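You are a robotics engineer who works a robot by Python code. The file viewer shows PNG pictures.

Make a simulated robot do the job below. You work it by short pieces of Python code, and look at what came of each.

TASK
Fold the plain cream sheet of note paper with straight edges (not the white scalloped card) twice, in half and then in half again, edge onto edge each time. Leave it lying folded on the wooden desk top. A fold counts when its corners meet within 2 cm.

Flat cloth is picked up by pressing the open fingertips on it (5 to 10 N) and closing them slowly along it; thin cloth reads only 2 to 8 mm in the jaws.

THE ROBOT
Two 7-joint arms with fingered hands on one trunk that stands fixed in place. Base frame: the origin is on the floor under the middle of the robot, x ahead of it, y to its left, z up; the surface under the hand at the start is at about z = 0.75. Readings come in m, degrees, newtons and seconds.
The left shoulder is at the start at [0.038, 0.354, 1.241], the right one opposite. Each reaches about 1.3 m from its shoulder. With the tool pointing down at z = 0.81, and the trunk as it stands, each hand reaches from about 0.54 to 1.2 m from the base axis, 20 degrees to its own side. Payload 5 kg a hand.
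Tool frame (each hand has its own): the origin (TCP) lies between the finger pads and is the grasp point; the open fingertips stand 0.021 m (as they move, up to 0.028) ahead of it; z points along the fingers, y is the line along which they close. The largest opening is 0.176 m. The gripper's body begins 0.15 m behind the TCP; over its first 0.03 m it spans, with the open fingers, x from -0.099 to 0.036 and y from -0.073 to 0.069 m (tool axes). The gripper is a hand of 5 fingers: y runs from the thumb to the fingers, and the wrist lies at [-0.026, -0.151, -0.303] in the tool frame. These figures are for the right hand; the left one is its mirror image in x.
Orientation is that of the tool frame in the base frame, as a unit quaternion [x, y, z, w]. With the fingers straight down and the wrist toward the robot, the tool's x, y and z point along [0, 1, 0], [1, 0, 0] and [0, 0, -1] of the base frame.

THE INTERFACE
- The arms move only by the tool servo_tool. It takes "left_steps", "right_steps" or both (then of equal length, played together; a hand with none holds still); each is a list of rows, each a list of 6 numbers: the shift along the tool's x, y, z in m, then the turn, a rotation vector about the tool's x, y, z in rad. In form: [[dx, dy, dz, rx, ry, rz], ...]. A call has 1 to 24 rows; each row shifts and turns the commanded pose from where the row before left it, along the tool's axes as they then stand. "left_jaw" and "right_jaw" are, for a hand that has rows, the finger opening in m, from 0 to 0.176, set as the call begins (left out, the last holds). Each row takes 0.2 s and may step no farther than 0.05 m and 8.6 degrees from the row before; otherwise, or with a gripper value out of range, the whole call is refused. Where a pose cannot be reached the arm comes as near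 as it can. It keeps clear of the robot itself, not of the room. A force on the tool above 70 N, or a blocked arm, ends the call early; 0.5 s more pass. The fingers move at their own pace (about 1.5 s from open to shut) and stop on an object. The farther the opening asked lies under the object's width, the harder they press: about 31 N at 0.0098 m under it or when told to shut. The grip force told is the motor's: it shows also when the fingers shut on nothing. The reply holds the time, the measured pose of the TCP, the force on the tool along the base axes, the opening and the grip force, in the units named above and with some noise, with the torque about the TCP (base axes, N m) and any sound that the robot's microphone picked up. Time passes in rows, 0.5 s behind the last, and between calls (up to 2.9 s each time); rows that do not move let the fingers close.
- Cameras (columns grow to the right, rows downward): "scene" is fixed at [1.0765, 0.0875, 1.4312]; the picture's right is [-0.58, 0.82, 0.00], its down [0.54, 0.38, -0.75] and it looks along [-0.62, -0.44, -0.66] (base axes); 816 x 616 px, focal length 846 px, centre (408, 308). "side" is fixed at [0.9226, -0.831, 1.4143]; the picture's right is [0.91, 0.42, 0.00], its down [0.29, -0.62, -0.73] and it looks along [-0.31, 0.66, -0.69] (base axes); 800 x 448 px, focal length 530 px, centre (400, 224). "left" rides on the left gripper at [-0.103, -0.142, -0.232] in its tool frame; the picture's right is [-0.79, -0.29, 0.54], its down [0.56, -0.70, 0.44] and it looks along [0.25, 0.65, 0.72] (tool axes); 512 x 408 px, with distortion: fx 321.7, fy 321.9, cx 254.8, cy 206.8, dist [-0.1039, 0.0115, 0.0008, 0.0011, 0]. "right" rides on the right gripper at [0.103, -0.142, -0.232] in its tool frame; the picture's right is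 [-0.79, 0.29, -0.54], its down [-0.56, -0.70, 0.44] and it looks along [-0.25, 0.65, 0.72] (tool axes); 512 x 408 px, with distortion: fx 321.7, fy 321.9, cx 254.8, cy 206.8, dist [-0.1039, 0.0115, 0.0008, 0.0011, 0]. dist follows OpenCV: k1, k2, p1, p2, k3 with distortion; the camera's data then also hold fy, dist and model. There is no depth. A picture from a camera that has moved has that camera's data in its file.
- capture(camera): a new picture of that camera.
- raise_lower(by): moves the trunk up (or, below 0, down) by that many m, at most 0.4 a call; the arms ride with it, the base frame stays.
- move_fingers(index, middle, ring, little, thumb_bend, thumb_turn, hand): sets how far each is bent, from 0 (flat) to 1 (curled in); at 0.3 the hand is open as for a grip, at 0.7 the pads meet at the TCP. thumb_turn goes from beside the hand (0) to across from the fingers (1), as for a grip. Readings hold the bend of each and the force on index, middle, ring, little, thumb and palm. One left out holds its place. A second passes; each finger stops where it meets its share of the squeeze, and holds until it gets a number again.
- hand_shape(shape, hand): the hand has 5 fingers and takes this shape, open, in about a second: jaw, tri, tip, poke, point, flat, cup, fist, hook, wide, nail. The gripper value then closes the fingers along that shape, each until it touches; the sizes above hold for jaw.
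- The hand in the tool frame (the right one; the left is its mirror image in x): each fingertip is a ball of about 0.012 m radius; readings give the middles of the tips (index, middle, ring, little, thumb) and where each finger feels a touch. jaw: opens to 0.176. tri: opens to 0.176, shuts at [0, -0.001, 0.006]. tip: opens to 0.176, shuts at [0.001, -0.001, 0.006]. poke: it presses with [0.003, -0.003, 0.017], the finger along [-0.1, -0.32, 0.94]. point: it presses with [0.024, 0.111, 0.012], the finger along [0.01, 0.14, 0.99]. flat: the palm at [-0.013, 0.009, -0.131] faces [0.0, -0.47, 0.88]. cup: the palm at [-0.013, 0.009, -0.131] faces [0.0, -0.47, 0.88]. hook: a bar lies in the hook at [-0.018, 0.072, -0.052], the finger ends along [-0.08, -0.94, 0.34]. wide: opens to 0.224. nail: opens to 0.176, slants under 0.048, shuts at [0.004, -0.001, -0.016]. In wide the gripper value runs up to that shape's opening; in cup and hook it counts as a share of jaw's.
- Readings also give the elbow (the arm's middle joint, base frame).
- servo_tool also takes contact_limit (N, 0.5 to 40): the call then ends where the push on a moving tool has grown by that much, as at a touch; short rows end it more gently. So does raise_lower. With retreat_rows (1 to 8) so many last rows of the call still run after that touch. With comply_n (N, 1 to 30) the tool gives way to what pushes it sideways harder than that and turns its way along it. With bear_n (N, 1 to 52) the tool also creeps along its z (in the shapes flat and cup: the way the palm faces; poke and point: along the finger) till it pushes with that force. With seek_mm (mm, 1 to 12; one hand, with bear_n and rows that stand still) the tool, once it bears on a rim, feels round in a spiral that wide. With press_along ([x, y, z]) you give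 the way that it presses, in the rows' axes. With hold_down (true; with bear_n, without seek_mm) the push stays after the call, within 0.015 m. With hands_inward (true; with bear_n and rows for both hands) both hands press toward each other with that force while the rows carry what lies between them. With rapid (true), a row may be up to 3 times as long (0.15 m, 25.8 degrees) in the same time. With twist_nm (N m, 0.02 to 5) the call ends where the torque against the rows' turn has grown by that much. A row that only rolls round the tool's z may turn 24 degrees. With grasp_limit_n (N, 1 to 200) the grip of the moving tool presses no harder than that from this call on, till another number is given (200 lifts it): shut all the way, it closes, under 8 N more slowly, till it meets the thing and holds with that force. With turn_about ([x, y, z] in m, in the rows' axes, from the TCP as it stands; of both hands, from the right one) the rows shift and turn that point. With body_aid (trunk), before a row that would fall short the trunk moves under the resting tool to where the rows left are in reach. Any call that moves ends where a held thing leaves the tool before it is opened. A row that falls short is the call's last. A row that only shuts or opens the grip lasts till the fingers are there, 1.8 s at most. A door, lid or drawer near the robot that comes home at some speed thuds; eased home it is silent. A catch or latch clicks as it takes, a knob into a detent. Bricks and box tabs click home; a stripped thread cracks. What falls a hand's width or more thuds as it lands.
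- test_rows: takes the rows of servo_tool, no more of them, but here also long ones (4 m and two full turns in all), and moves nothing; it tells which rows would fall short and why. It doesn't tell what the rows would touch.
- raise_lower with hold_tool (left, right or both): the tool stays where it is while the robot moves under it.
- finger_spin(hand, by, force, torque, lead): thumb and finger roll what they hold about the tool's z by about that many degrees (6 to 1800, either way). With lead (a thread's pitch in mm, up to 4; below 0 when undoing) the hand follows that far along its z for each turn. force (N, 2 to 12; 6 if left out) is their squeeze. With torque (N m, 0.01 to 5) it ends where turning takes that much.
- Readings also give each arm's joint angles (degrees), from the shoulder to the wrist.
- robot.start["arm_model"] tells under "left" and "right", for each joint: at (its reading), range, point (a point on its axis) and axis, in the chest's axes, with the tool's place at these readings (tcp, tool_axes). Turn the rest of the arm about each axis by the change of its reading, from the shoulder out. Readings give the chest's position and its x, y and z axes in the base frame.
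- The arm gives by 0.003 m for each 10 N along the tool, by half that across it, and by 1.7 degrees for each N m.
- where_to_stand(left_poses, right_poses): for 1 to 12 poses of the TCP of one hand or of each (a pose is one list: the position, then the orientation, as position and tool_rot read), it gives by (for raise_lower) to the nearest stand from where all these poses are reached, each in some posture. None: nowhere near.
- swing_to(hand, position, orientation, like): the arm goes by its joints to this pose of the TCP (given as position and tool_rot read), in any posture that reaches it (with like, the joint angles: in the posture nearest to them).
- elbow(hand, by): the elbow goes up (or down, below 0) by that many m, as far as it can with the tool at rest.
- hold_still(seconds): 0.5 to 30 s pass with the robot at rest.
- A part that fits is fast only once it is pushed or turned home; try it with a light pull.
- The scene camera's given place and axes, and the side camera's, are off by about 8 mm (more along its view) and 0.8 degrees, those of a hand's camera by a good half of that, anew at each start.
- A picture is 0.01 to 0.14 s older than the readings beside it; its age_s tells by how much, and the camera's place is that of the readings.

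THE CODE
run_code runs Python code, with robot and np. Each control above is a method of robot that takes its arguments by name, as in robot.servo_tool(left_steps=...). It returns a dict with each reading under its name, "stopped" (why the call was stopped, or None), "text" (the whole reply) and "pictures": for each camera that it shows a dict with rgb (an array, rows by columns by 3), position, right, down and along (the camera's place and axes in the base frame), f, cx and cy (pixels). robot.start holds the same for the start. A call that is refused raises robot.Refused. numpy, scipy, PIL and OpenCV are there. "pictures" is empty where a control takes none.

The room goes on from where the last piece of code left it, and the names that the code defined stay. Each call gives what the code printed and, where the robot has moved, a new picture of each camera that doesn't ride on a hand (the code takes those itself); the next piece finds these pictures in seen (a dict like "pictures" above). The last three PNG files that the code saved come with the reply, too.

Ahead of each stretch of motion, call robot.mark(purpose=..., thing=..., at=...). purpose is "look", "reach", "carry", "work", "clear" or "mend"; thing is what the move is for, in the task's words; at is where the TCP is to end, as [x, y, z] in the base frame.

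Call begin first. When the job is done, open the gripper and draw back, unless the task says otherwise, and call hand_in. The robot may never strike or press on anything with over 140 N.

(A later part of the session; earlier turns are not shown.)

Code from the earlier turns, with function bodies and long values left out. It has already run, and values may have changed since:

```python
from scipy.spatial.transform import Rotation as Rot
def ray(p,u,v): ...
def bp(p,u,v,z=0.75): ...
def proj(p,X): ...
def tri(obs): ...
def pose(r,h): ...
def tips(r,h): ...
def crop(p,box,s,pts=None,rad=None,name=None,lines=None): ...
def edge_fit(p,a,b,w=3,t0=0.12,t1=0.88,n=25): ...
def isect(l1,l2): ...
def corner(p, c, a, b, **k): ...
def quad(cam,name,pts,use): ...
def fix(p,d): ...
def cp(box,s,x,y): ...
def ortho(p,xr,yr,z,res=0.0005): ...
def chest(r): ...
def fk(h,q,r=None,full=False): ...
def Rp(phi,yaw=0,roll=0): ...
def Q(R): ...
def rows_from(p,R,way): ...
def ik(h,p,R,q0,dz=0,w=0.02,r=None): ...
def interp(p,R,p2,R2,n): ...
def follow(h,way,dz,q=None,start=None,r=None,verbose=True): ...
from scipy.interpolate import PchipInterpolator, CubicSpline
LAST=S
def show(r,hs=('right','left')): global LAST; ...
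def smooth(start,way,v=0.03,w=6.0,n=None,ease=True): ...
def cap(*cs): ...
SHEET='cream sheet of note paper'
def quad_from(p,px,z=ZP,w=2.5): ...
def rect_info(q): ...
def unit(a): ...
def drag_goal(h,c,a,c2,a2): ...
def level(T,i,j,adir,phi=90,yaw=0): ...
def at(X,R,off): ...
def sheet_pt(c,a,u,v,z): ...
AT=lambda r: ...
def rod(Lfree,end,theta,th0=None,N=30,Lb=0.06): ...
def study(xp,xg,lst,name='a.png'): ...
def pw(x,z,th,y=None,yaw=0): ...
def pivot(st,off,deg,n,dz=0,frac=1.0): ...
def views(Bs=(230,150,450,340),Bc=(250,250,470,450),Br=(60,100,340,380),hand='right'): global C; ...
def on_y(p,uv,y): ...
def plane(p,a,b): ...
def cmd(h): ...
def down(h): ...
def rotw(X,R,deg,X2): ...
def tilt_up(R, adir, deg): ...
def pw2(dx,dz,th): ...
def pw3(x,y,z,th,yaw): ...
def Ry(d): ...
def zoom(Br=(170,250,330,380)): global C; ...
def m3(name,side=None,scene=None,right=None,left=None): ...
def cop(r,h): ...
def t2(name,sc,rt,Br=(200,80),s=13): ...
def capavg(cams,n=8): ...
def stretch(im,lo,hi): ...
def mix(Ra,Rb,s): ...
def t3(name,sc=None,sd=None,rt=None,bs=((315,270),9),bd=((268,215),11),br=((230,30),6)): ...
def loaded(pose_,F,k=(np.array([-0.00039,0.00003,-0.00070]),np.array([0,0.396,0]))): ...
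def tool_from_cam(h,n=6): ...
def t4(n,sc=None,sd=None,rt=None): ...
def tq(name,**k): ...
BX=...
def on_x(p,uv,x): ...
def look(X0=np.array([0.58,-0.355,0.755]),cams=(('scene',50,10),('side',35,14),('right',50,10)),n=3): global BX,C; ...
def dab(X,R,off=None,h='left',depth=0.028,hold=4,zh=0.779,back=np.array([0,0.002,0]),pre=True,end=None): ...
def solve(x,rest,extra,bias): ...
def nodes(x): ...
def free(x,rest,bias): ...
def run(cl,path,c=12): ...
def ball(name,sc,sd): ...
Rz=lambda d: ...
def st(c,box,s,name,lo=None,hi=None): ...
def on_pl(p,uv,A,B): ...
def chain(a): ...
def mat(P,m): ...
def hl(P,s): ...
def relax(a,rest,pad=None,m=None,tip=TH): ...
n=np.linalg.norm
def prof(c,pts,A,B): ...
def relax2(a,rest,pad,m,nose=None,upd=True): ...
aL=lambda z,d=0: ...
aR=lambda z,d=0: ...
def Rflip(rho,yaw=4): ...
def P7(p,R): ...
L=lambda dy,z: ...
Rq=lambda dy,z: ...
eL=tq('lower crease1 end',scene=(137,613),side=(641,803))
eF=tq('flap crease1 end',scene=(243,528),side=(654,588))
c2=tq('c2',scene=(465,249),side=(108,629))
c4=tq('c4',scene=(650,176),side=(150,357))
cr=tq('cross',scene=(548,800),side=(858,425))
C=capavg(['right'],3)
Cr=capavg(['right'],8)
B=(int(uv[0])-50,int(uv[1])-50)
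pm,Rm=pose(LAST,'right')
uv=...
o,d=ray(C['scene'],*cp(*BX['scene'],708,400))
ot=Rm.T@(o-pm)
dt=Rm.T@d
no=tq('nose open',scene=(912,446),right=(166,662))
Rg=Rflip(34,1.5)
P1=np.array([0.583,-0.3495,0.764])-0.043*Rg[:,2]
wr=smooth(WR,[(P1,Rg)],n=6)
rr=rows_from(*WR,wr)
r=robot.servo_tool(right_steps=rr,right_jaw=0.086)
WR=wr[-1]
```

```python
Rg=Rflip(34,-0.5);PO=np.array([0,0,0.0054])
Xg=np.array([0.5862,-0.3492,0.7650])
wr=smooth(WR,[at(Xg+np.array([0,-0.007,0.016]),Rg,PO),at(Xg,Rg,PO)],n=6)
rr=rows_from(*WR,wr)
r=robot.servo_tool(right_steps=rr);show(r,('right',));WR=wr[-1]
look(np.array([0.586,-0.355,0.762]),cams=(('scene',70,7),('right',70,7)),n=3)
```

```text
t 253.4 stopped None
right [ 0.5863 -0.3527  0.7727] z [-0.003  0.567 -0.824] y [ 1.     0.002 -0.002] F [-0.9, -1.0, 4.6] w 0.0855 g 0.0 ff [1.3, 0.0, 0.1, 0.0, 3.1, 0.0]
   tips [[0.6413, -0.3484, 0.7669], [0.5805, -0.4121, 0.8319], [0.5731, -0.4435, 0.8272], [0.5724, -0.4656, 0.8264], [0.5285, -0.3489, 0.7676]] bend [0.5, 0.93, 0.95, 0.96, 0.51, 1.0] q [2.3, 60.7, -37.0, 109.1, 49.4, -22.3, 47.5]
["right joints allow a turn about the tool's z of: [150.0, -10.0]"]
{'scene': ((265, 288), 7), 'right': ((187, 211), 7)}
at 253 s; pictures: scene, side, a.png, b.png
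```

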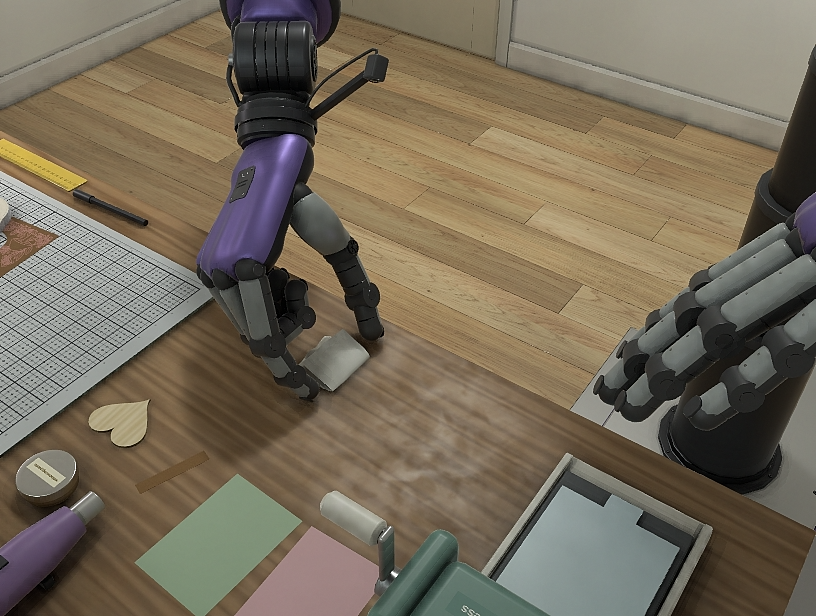

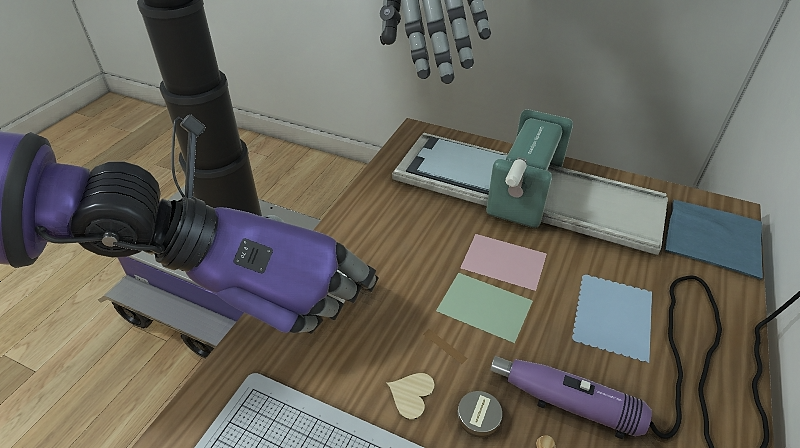

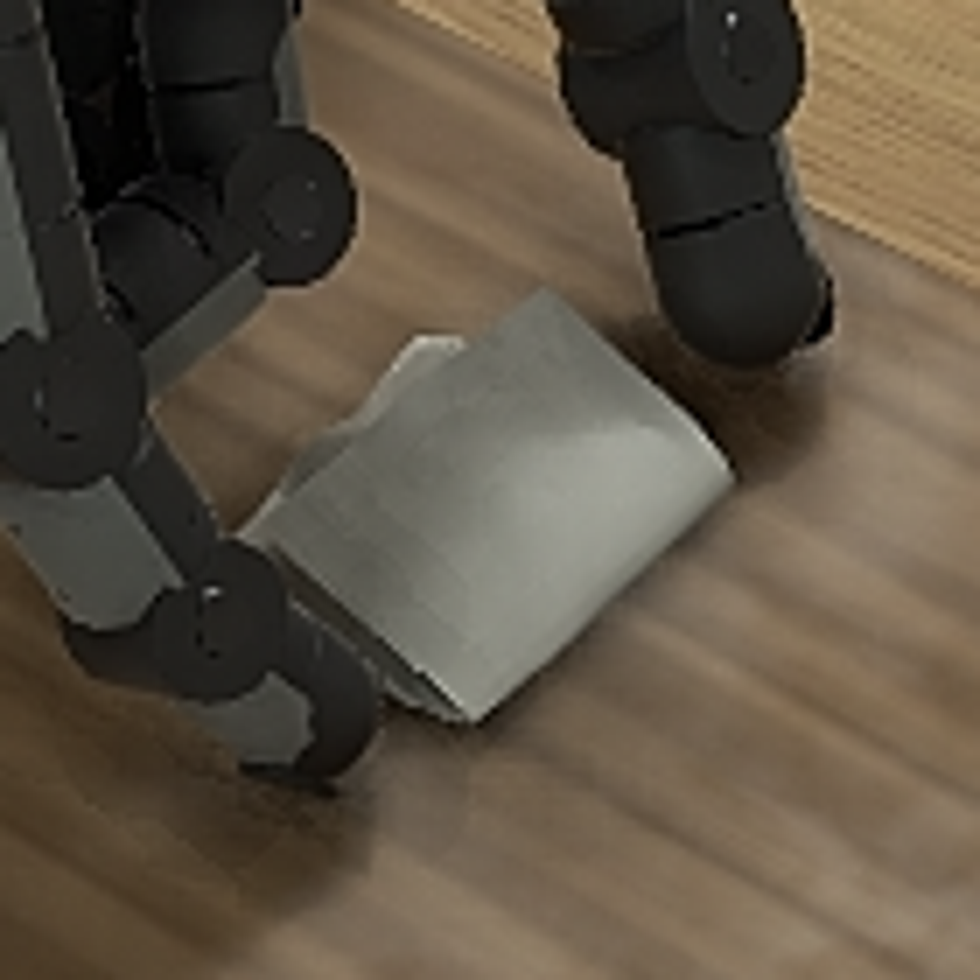

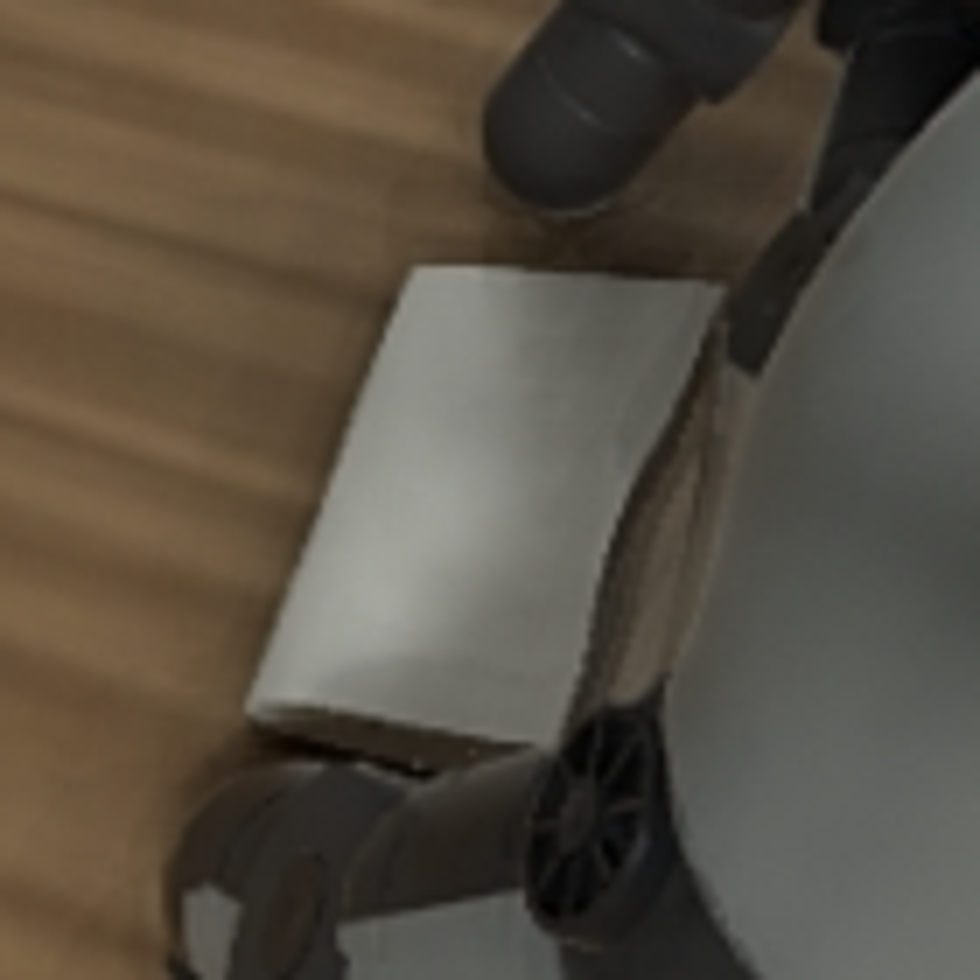

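```python
Xg=np.array([0.586,-0.3588,0.7690])
wr=[at([0.586,-0.351,0.768],Rg,PO),at([0.586,-0.356,0.769],Rg,PO),at(Xg,Rg,PO)]
r=robot.servo_tool(right_steps=rows_from(*WR,wr));show(r,('right',));WR=wr[-1]
if max(r['right_finger forces'])<0.6:
    r=robot.servo_tool(right_steps=[[0]*6]*3,right_jaw=0.0648,grasp_limit_n=1.5);show(r,('right',))
print(r['right_fingertips'])
look(np.array([0.586,-0.355,0.762]),cams=(('scene',70,7),('right',70,7)),n=3)
```

```text
t 254.5 stopped None
right [ 0.5863 -0.363   0.7734] z [-0.001  0.565 -0.825] y [1.    0.003 0.001] F [-0.4, -0.1, -0.6] w 0.0854 g 0.2 ff [0.1, 0.0, 0.1, 0.0, 0.0, 0.0]
   tips [[0.6413, -0.3587, 0.7678], [0.5803, -0.4223, 0.8327], [0.573, -0.4537, 0.828], [0.5723, -0.4757, 0.8273], [0.5287, -0.3595, 0.7683]] bend [0.5, 0.93, 0.95, 0.96, 0.51, 1.0] q [2.2, 62.0, -37.2, 109.0, 50.7, -21.2, 46.9]
["right joints allow a turn about the tool's z of: [150.0, 0.0]"]
t 256.0 stopped None
right [ 0.5863 -0.363   0.7733] z [-0.     0.565 -0.825] y [1.    0.001 0.   ] F [0.5, 0.2, 0.2] w 0.0618 g 0.0 ff [0.0, 0.0, 0.1, 0.0, 0.1, 0.0]
   tips [[0.6314, -0.3583, 0.768], [0.5793, -0.4224, 0.8332], [0.5727, -0.4531, 0.8291], [0.5727, -0.4762, 0.8263], [0.5394, -0.3607, 0.7691]] bend [0.55, 0.93, 0.95, 0.96, 0.55, 1.0] q [2.1, 62.0, -37.2, 109.0, 50.6, -21.2, 46.9]
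["right joints allow a turn about the tool's z of: [150.0, 0.0]"]
[[0.0008, 0.0451, 0.007], [-0.0152, -0.0071, -0.083], [-0.0428, -0.0137, -0.0969], [-0.0635, -0.0137, -0.1077], [-0.0004, -0.0469, 0.0048]]
{'scene': ((265, 288), 7), 'right': ((177, 210), 7)}
at 256 s; pictures: scene, side, a.png, b.png
```

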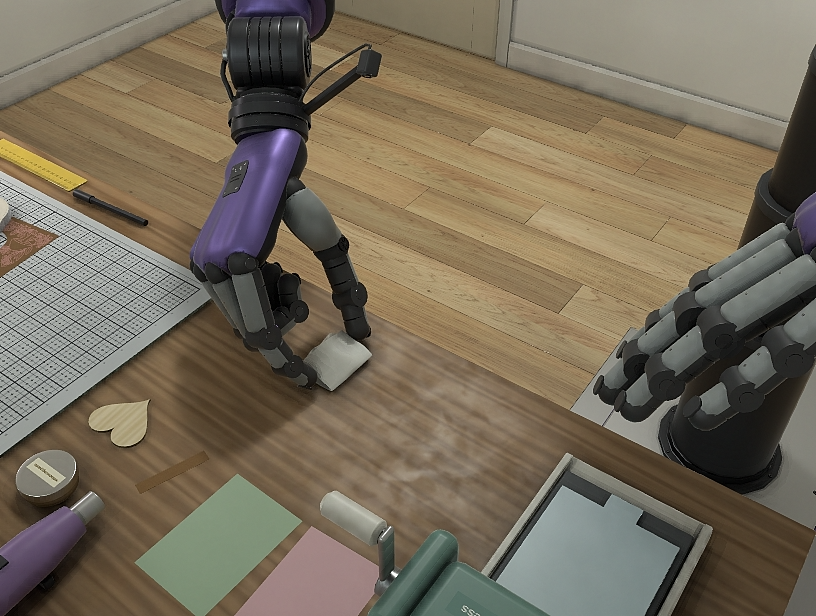

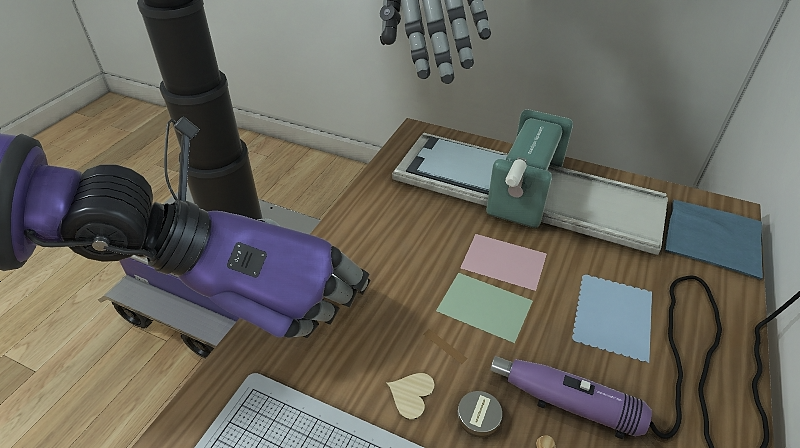

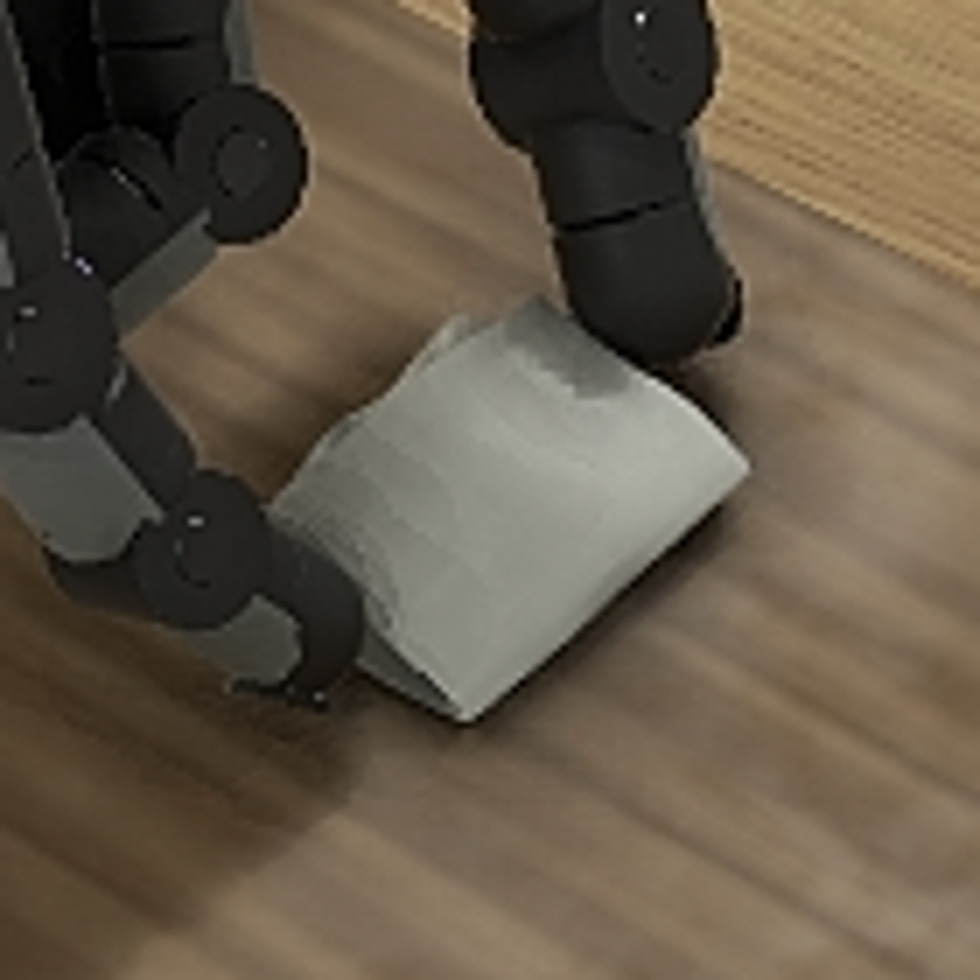

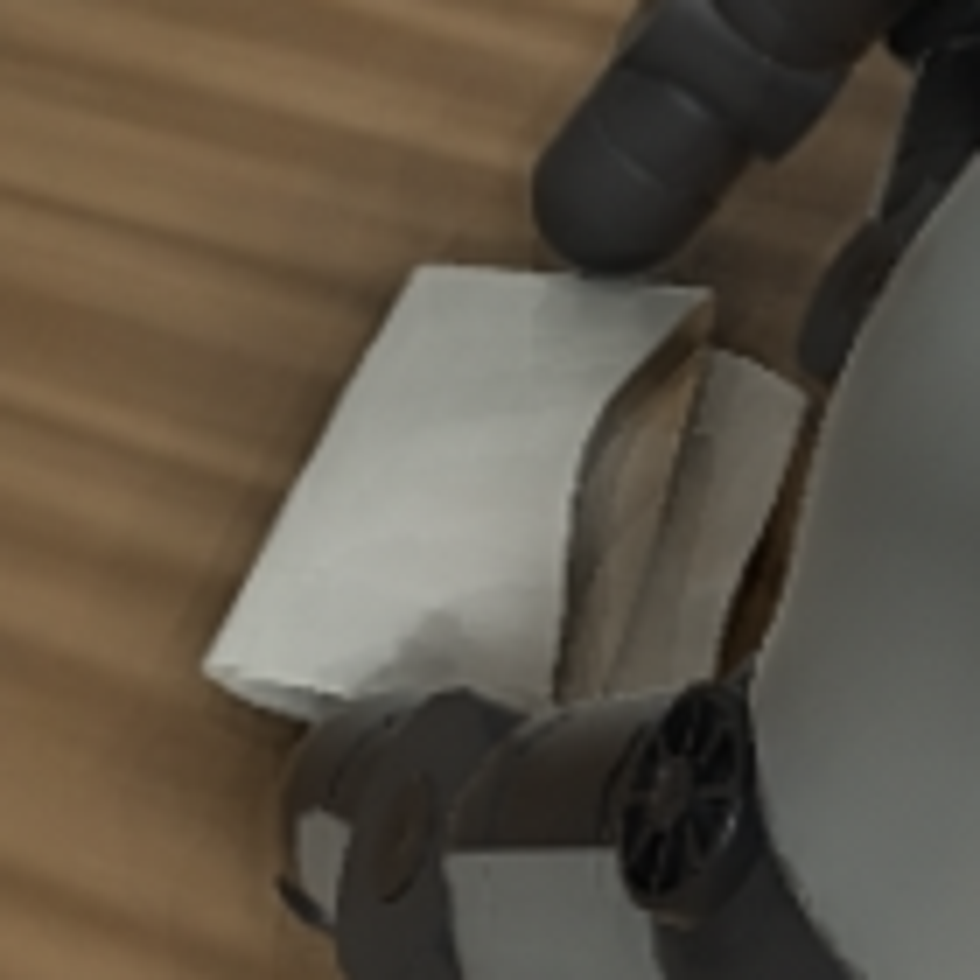

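```python
phis=[0,4,30,62,85,106];hs=[0.769,0.778,0.786,0.789,0.786,0.7785]
fz=PchipInterpolator(np.array([-12,0,30,62,85,106.]),[0.769,0.776,0.786,0.789,0.786,0.7785])
N=23;tt=np.arange(1,N+1)/N;tt=0.45*tt+0.55*tt*tt*(3-2*tt);ss=-12+118*tt
def Rroll(phi): return Rot.from_euler('x',-phi,degrees=True).as_matrix()@Rg
sp=lambda s:np.log1p(np.exp(s/2.5))*2.5
wr=[at([Xg[0],Xg[1],float(fz(s))],Rroll(sp(s)),PO) for s in ss]
rr=rows_from(*WR,wr)
print(np.degrees(np.linalg.norm(np.array(rr)[:,3:],axis=1)).round(1))
t=robot.test_rows(right_steps=rr)['text'];print(t[:400])
p_,R_=wr[-1]
for nm,v in(('cam',[0.103,-0.142,-0.232]),('wrist',[-0.026,-0.151,-0.303]),('body',[0.042,0.07,-0.1]),('body2',[0.042,-0.116,-0.226]),('body3',[0.042,0.07,-0.226])):print(nm,(p_+R_@np.array(v)).round(3))
assert t.startswith('every row is in reach')
robot.mark(purpose='carry',thing=SHEET,at=[float(v) for v in wr[-1][0]])
r=robot.servo_tool(right_steps=rr);show(r,('right',));WR=wr[-1]
look(np.array([0.586,-0.36,0.778]),cams=(('scene',70,7),('side',50,10),('right',70,7)),n=3)
```

```text
[0.1 0.2 0.7 2.3 4.3 5.3 5.7 6.  6.3 6.4 6.5 6.5 6.5 6.4 6.3 6.  5.7 5.4 5.  4.5 3.9 3.3 2.7]
every row is in reach
right fingertips at the last pose, as now bent (base frame): [[0.63, -0.36, 0.779], [0.577, -0.28, 0.821], [0.571, -0.275, 0.852], [0.57, -0.271, 0.875], [0.538, -0.359, 0.779]]
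cam [ 0.444 -0.102  0.753]
wrist [ 0.433 -0.074  0.897]
body [ 0.656 -0.245  0.772]
body2 [ 0.469 -0.126  0.809]
body3 [ 0.655 -0.126  0.811]
t 261.7 stopped None
right [ 0.5852 -0.3541  0.7816] z [ 0.01  -0.95  -0.311] y [1.    0.008 0.008] F [0.1, -0.8, -1.4] w 0.062 g 0.1 ff [0.0, 0.0, 0.0, 0.0, 0.1, 0.1]
   tips [[0.6304, -0.3602, 0.779], [0.5772, -0.28, 0.8218], [0.5703, -0.2754, 0.8523], [0.5699, -0.2718, 0.8749], [0.5393, -0.3595, 0.7801]] bend [0.55, 0.93, 0.95, 0.96, 0.55, 1.0] q [20.5, 17.8, -67.8, 91.2, -47.1, -111.7, 25.1]
["right joints allow a turn about the tool's z of: [70.0, -170.0]"]
{'scene': ((260, 276), 7), 'side': ((280, 222), 10), 'right': ((180, 207), 7)}
at 262 s; pictures: scene, side, a.png, b.png, c.png
```

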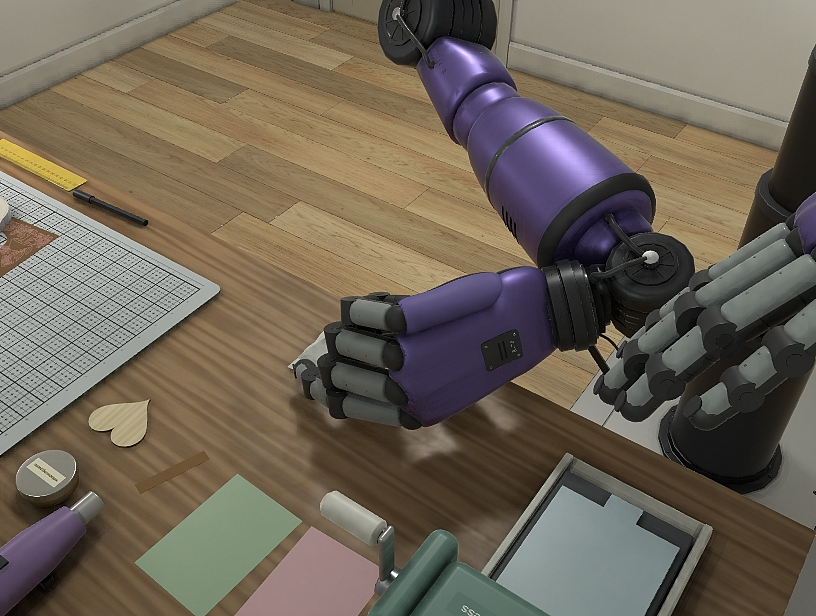

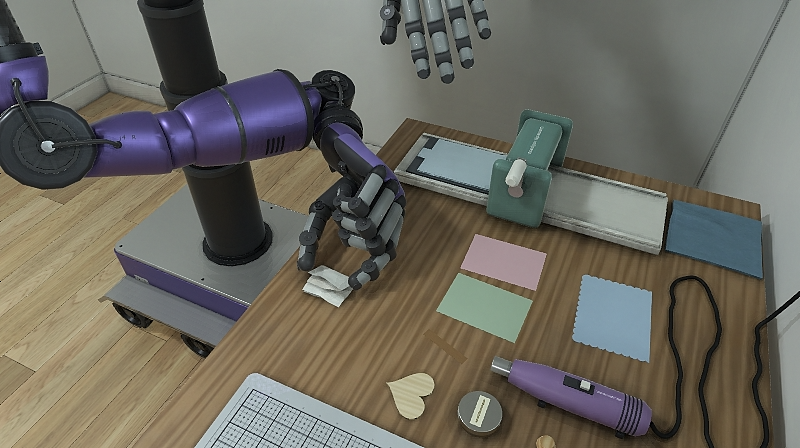

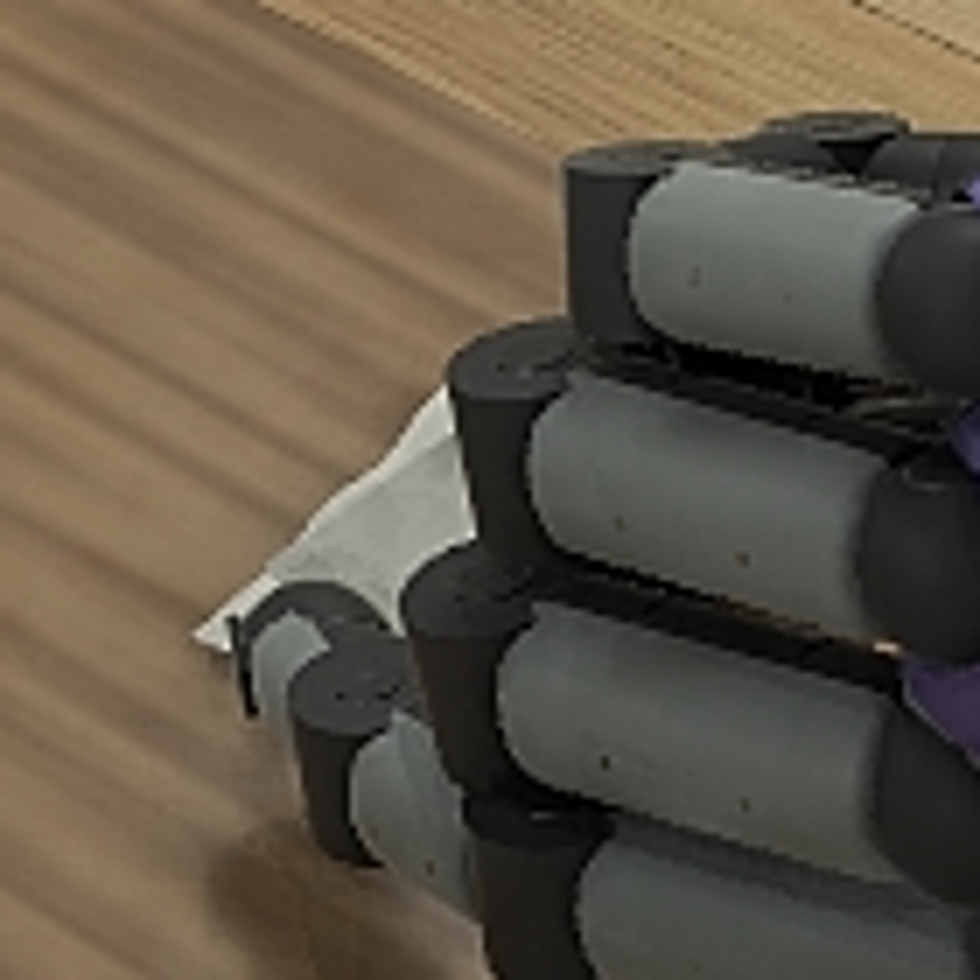

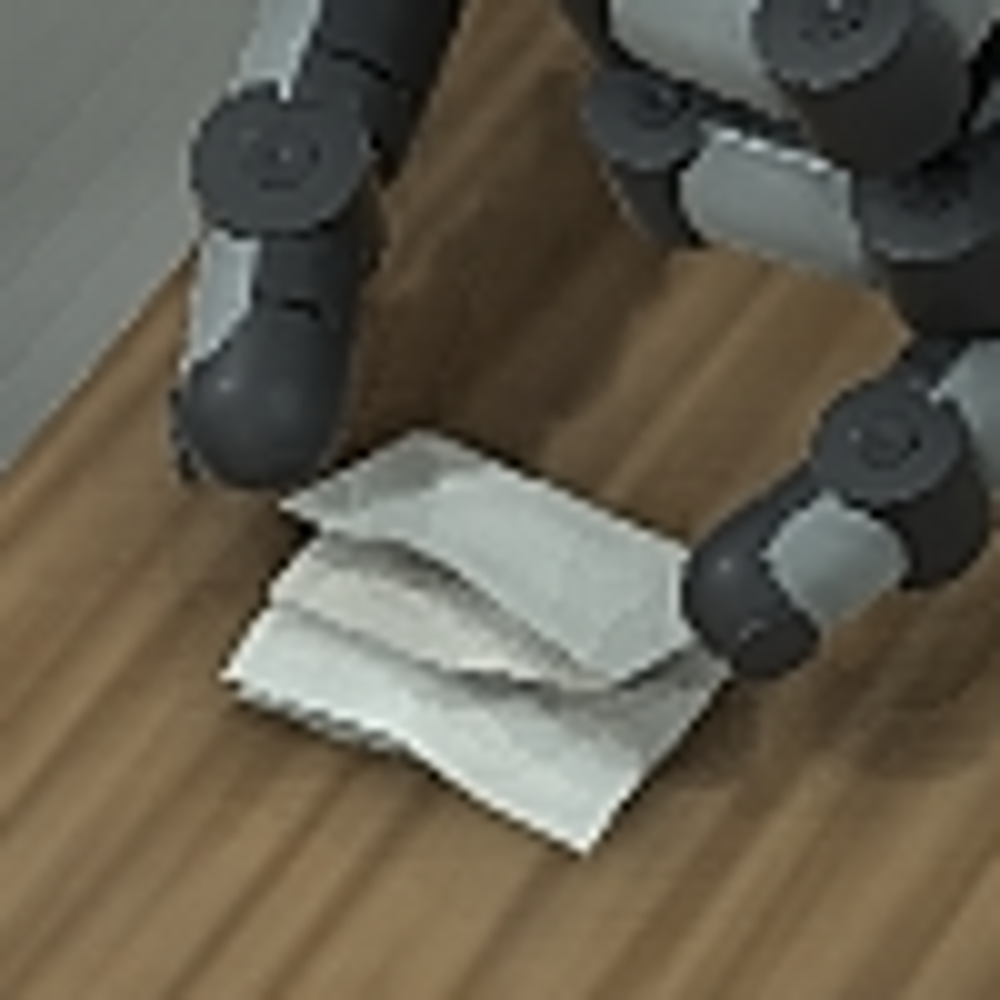

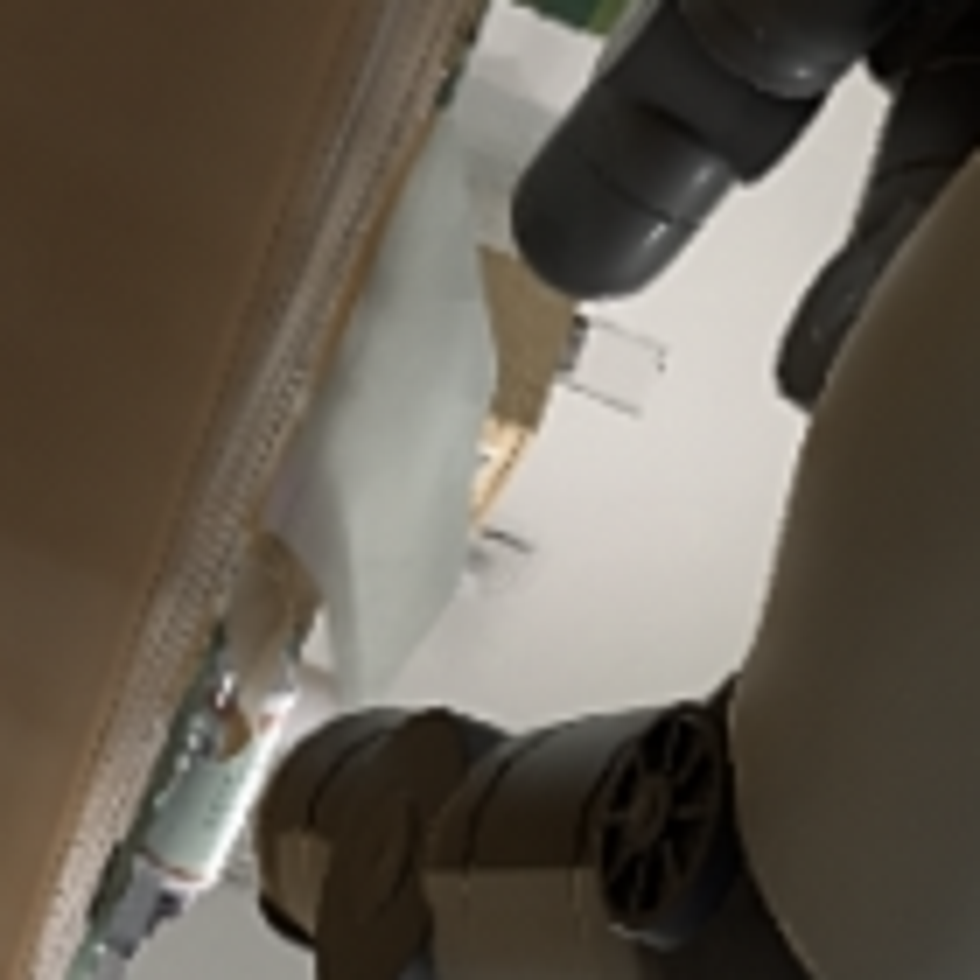

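```python
look(np.array([0.58,-0.365,0.76]),cams=(('scene',50,10),('side',35,14),('right',70,7)),n=8)
Cl=capavg(['left'],3);C.update(Cl)
uv=proj(C['left'],np.array([0.58,-0.365,0.76]))[0];print(uv)
```

```text
{'scene': ((281, 303), 10), 'side': ((291, 245), 14), 'right': ((158, 207), 7)}
[286.3127  -0.259 ]
at 262 s; pictures: a.png, b.png, c.png
```

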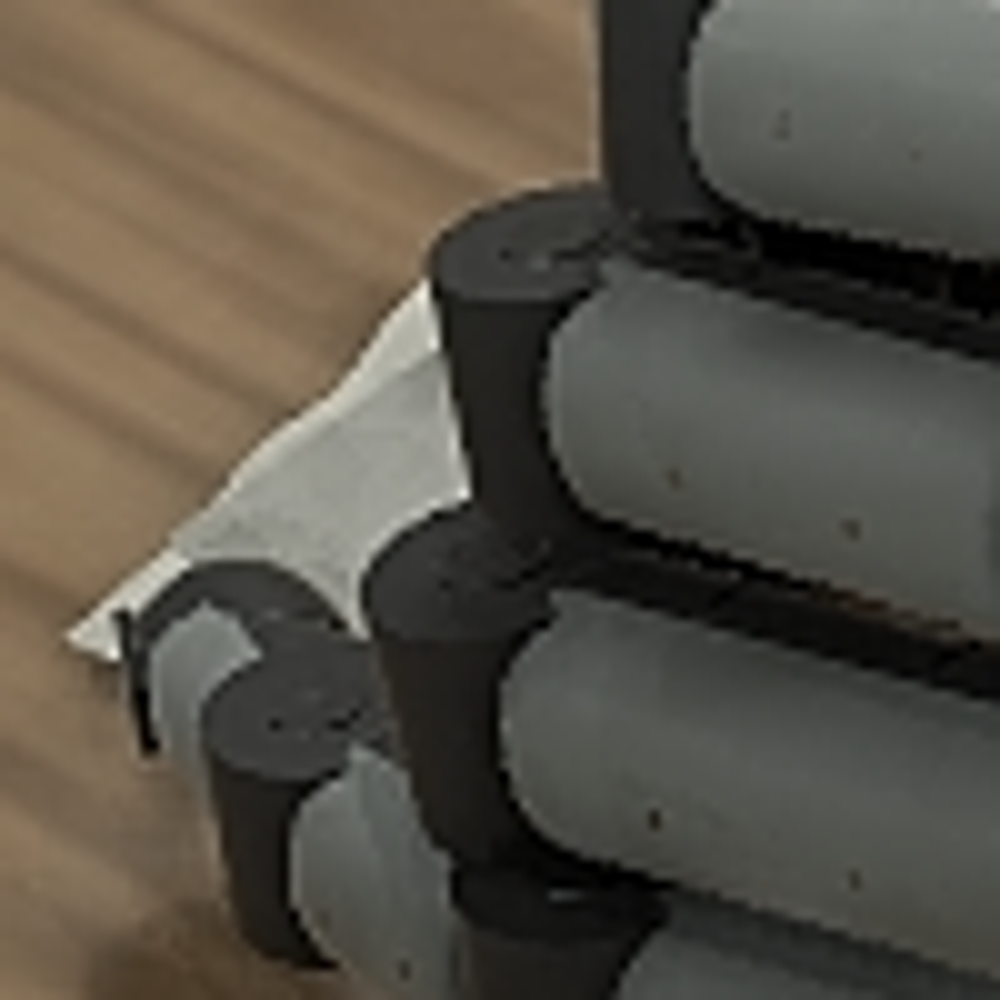

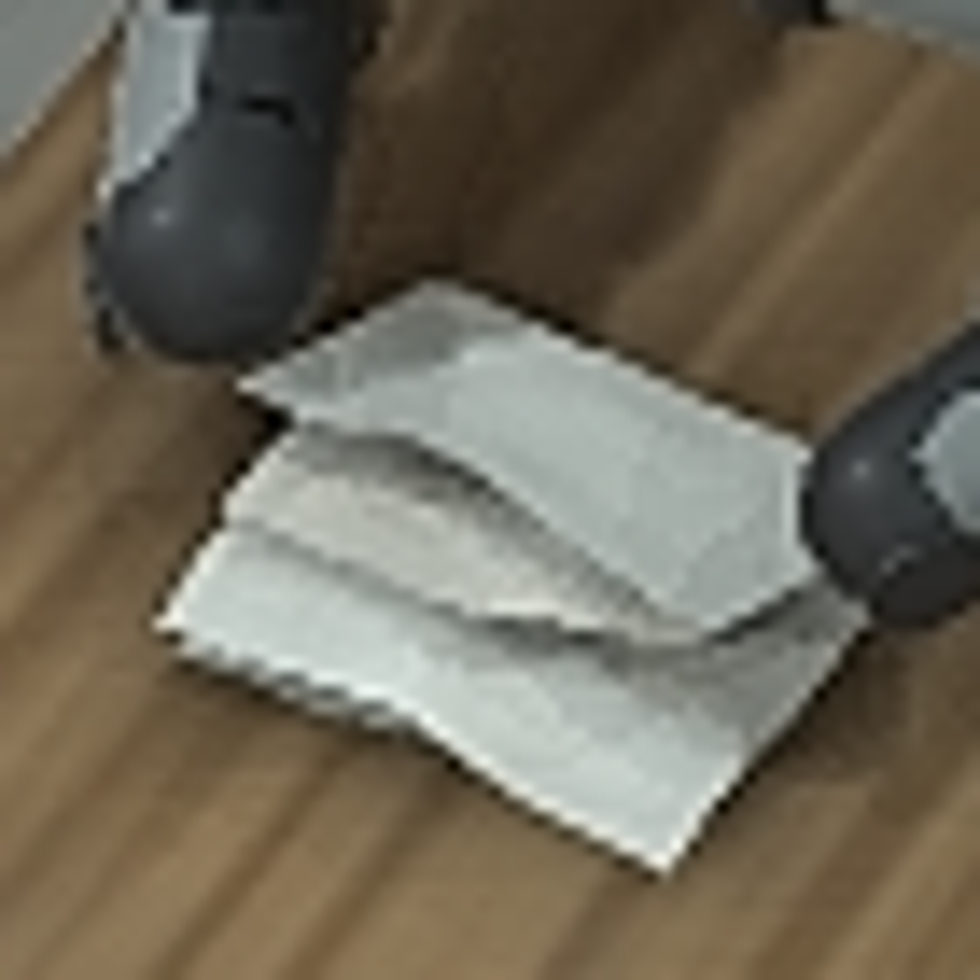

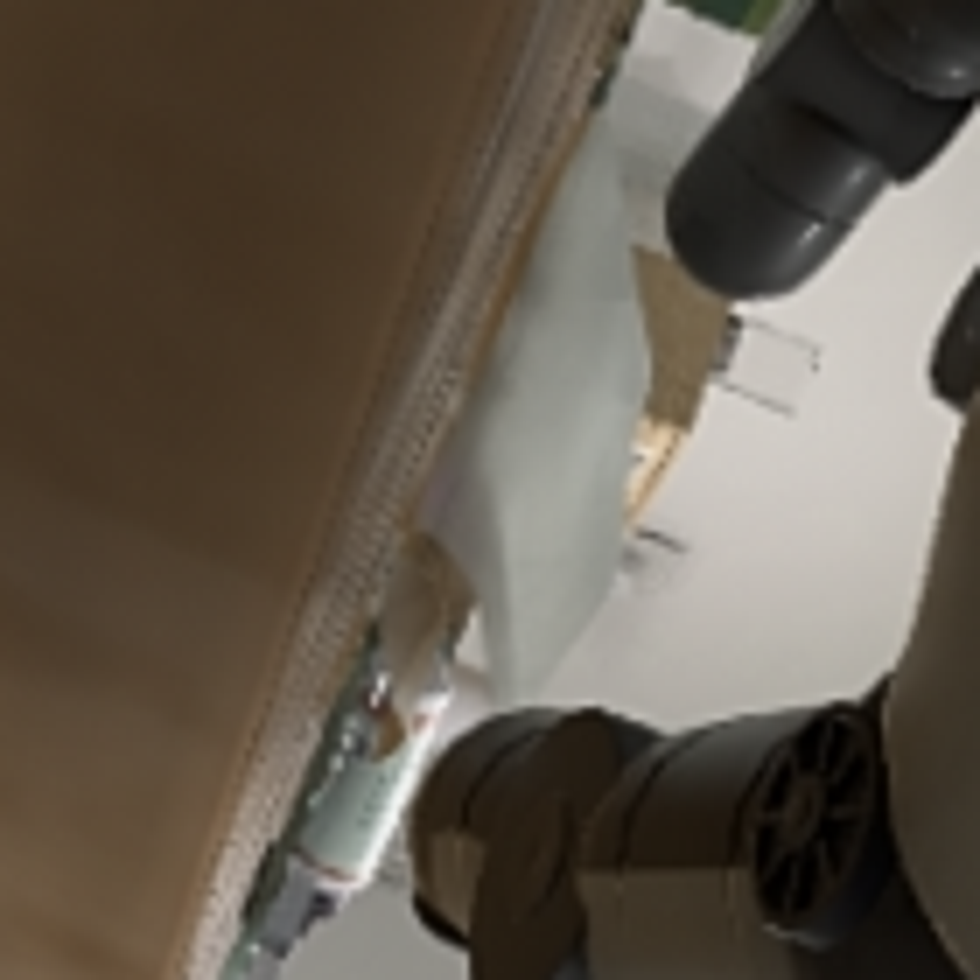

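```python
eL=tq('lower crease1 end',scene=(62,638),side=(668,880))
c4=tq('c4',side=(237,385),right=(515,712))
eF=tq('eF',side=(712,645),right=(622,160))
print('c2',bp(C['side'],*cp(*BX['side'],152,628),0.754).round(4))
for y in(-0.334,-0.337,-0.340):print('nose open',on_y(C['right'],cp(*BX['right'],420,530),y).round(4),'cross',on_y(C['right'],cp(*BX['right'],592,125),y).round(4),'hinge1 open',on_y(C['right'],cp(*BX['right'],478,590),y-0.009).round(4))
print('nose side',[bp(C['side'],*cp(*BX['side'],*uv),0.754).round(4).tolist() for uv in((435,280),(540,325),(810,440))])
print(n(eL-eF))
```

```text
lower crease1 end [ 0.6196 -0.3986  0.7516] [0. 0.]
c4 [ 0.5532 -0.3702  0.7727] [0.0036 0.0036]
eF [ 0.6203 -0.3645  0.7584] [0.0119 0.0119]
c2 [ 0.5493 -0.3932  0.754 ]
nose open [ 0.5566 -0.334   0.7527] cross [ 0.6157 -0.334   0.753 ] hinge1 open [ 0.557  -0.343   0.7612]
nose open [ 0.5581 -0.337   0.7527] cross [ 0.618 -0.337  0.753] hinge1 open [ 0.5584 -0.346   0.7613]
nose open [ 0.5596 -0.34    0.7527] cross [ 0.6202 -0.34    0.753 ] hinge1 open [ 0.5599 -0.349   0.7614]
nose side [[0.5512, -0.3334, 0.754], [0.5663, -0.3344, 0.754], [0.6042, -0.337, 0.754]]
0.03478872978994285
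at 262 s; pictures: none, as the robot has not moved
```

```python
Rg2=Rflip(-62,-5.5)
Xg2=np.array([0.5856,-0.3560,0.7655])
print((Rg2@np.array([[0.0008,0.0451,0.007],[-0.0004,-0.0469,0.0048]]).T).T-Rg2@PO)
wr=smooth(WR,[at([0.5856,-0.357,0.779],mix(WR[1],Rg2,0.6),PO),at(Xg2,Rg2,PO)],n=7)
for p_,R_ in wr:print('cam',(p_+R_@np.array([0.103,-0.142,-0.232])).round(3),'knuckle',(p_+R_@np.array([0.042,0.07,-0.1])).round(3))
rr=rows_from(*WR,wr)
t=robot.test_rows(right_steps=rr)['text'];print(t[:400]);assert t.startswith('every row is in reach')
robot.mark(purpose='mend',thing=SHEET,at=[float(v) for v in wr[-1][0]])
r=robot.servo_tool(right_steps=rr,right_jaw=0.085);show(r,('right',));WR=wr[-1]
look(np.array([0.58,-0.36,0.76]),cams=(('side',40,12),('right',70,7)),n=3)
```

```text
[[ 0.0448 -0.0054 -0.0015]
 [-0.0467  0.0048  0.0006]]
cam [ 0.446 -0.099  0.758] knuckle [ 0.657 -0.246  0.774]
cam [ 0.45  -0.097  0.764] knuckle [ 0.658 -0.246  0.777]
cam [ 0.454 -0.094  0.772] knuckle [ 0.66  -0.247  0.78 ]
cam [ 0.458 -0.091  0.78 ] knuckle [ 0.662 -0.248  0.784]
cam [ 0.462 -0.088  0.785] knuckle [ 0.663 -0.249  0.784]
cam [ 0.466 -0.087  0.786] knuckle [ 0.665 -0.25   0.781]
cam [ 0.469 -0.086  0.786] knuckle [ 0.666 -0.25   0.778]
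every row is in reach
right fingertips at the last pose, as now bent (base frame): [[0.63, -0.361, 0.765], [0.584, -0.286, 0.821], [0.578, -0.285, 0.852], [0.577, -0.285, 0.875], [0.539, -0.351, 0.766]]
t 263.6 stopped None
right [ 0.5858 -0.3521  0.7681] z [-0.084 -0.878 -0.471] y [ 0.996 -0.093 -0.004] F [0.1, -0.2, 0.0] w 0.077 g 0.0 ff [0.0, 0.0, 0.0, 0.0, 0.0, 0.1]
   tips [[0.641, -0.3629, 0.7646], [0.5851, -0.2857, 0.8206], [0.5785, -0.2858, 0.8516], [0.5784, -0.2861, 0.8744], [0.5302, -0.3514, 0.7659]] bend [0.5, 0.93, 0.95, 0.96, 0.55, 1.0] q [12.9, 13.0, -52.1, 93.9, -50.0, -105.3, 23.3]
["right joints allow a turn about the tool's z of: [70.0, -170.0]"]
{'side': ((288, 238), 12), 'right': ((173, 211), 7)}
at 267 s; pictures: scene, side, a.png, b.png
```

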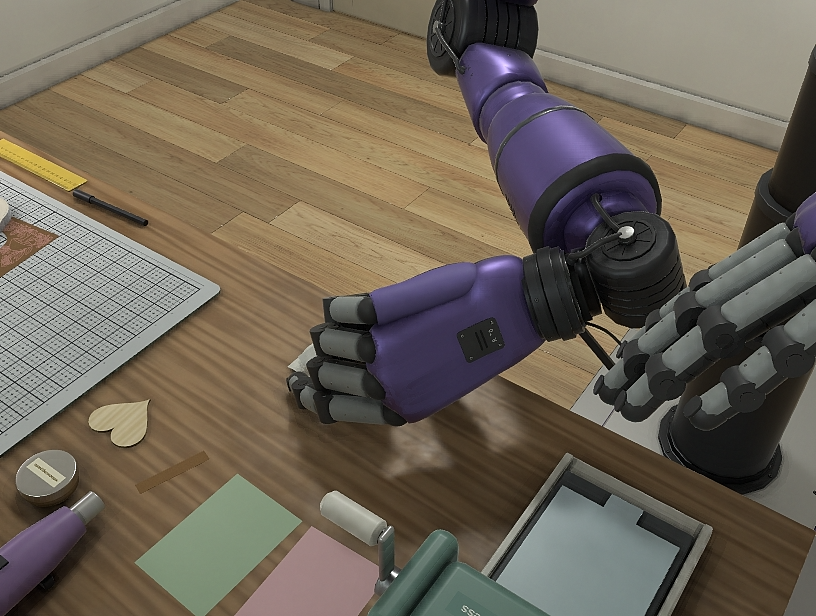

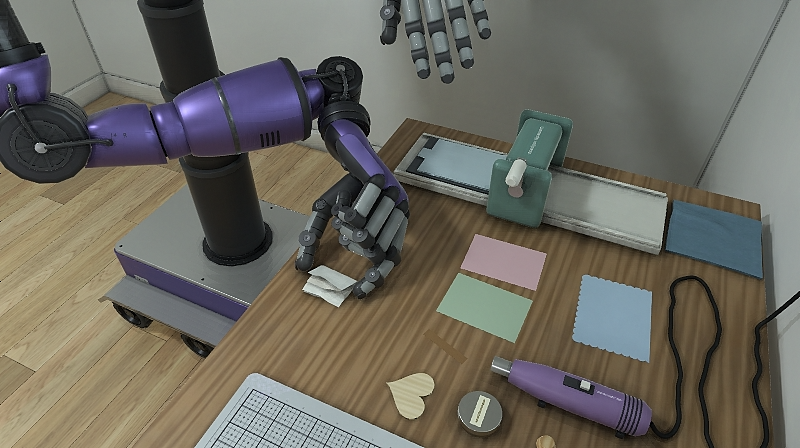

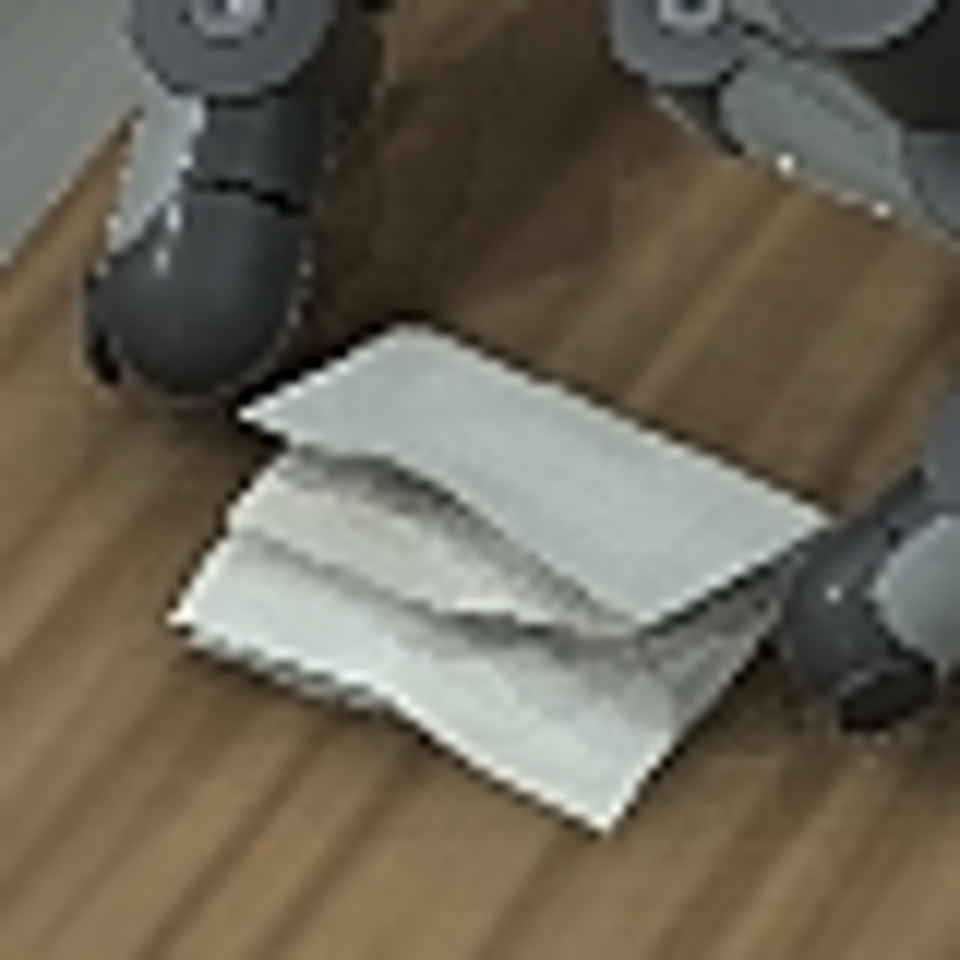

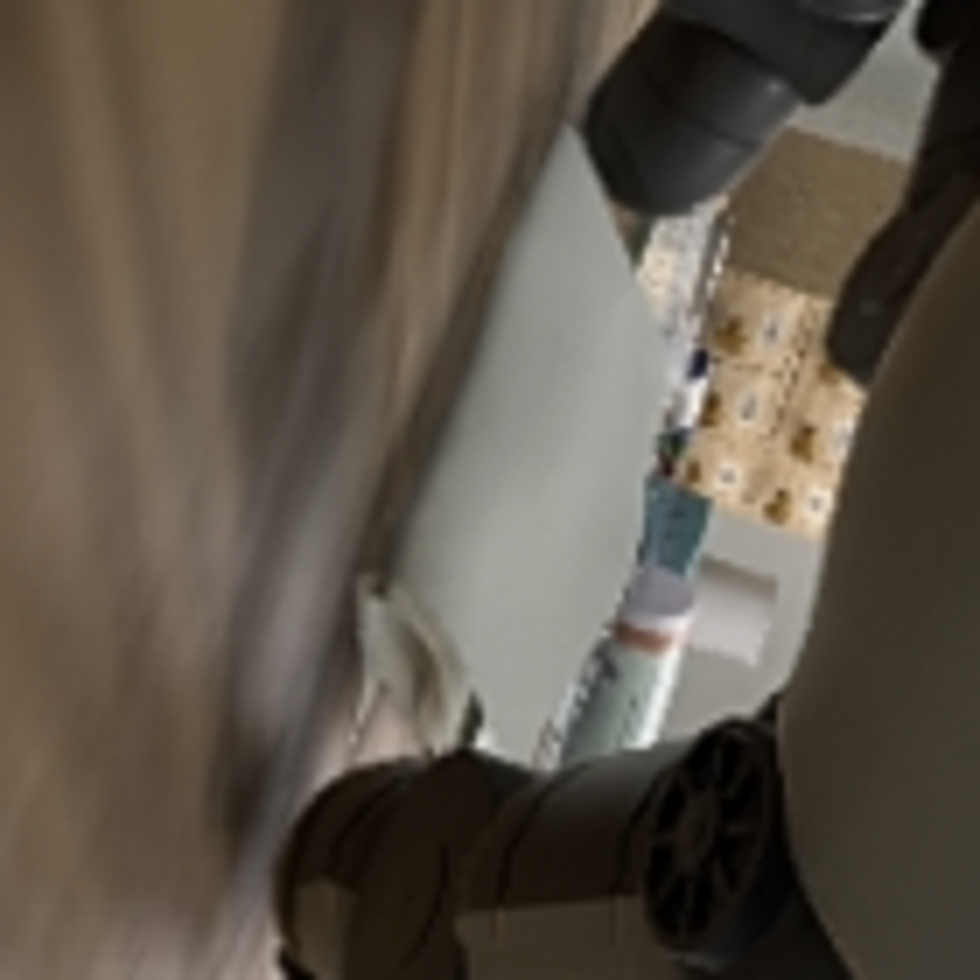

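```python
wr=[WR]*4+[(WR[0]+np.array([0,0,z]),Rg2) for z in(0.002,0.005,0.009,0.012)]
r=robot.servo_tool(right_steps=rows_from(*WR,wr),right_jaw=0.060,grasp_limit_n=2.5);show(r,('right',));WR=wr[-1]
print(r['right_fingertips'])
look(np.array([0.58,-0.36,0.77]),cams=(('side',40,12),('right',70,7)),n=1)
```

```text
t 272.0 stopped None
right [ 0.5856 -0.3512  0.7802] z [-0.082 -0.879 -0.471] y [ 0.996 -0.091 -0.003] F [0.3, -0.9, 0.9] w 0.0456 g 0.4 ff [0.1, 0.0, 0.0, 0.0, 0.0, 0.2]
   tips [[0.6198, -0.3604, 0.7755], [0.5852, -0.2817, 0.8337], [0.5804, -0.2828, 0.8653], [0.5777, -0.2832, 0.8884], [0.5485, -0.3532, 0.7776]] bend [0.59, 0.94, 0.96, 0.97, 0.6, 1.0] q [13.0, 13.2, -52.0, 95.3, -50.1, -106.1, 22.1]
["right joints allow a turn about the tool's z of: [70.0, -180.0]"]
[[0.0012, 0.0349, 0.0075], [-0.0146, -0.0069, -0.0862], [-0.0432, -0.0117, -0.0997], [-0.0639, -0.0144, -0.11], [-0.0001, -0.0368, 0.006]]
{'side': ((287, 234), 12), 'right': ((170, 212), 7)}
at 272 s; pictures: scene, side, a.png, b.png
```

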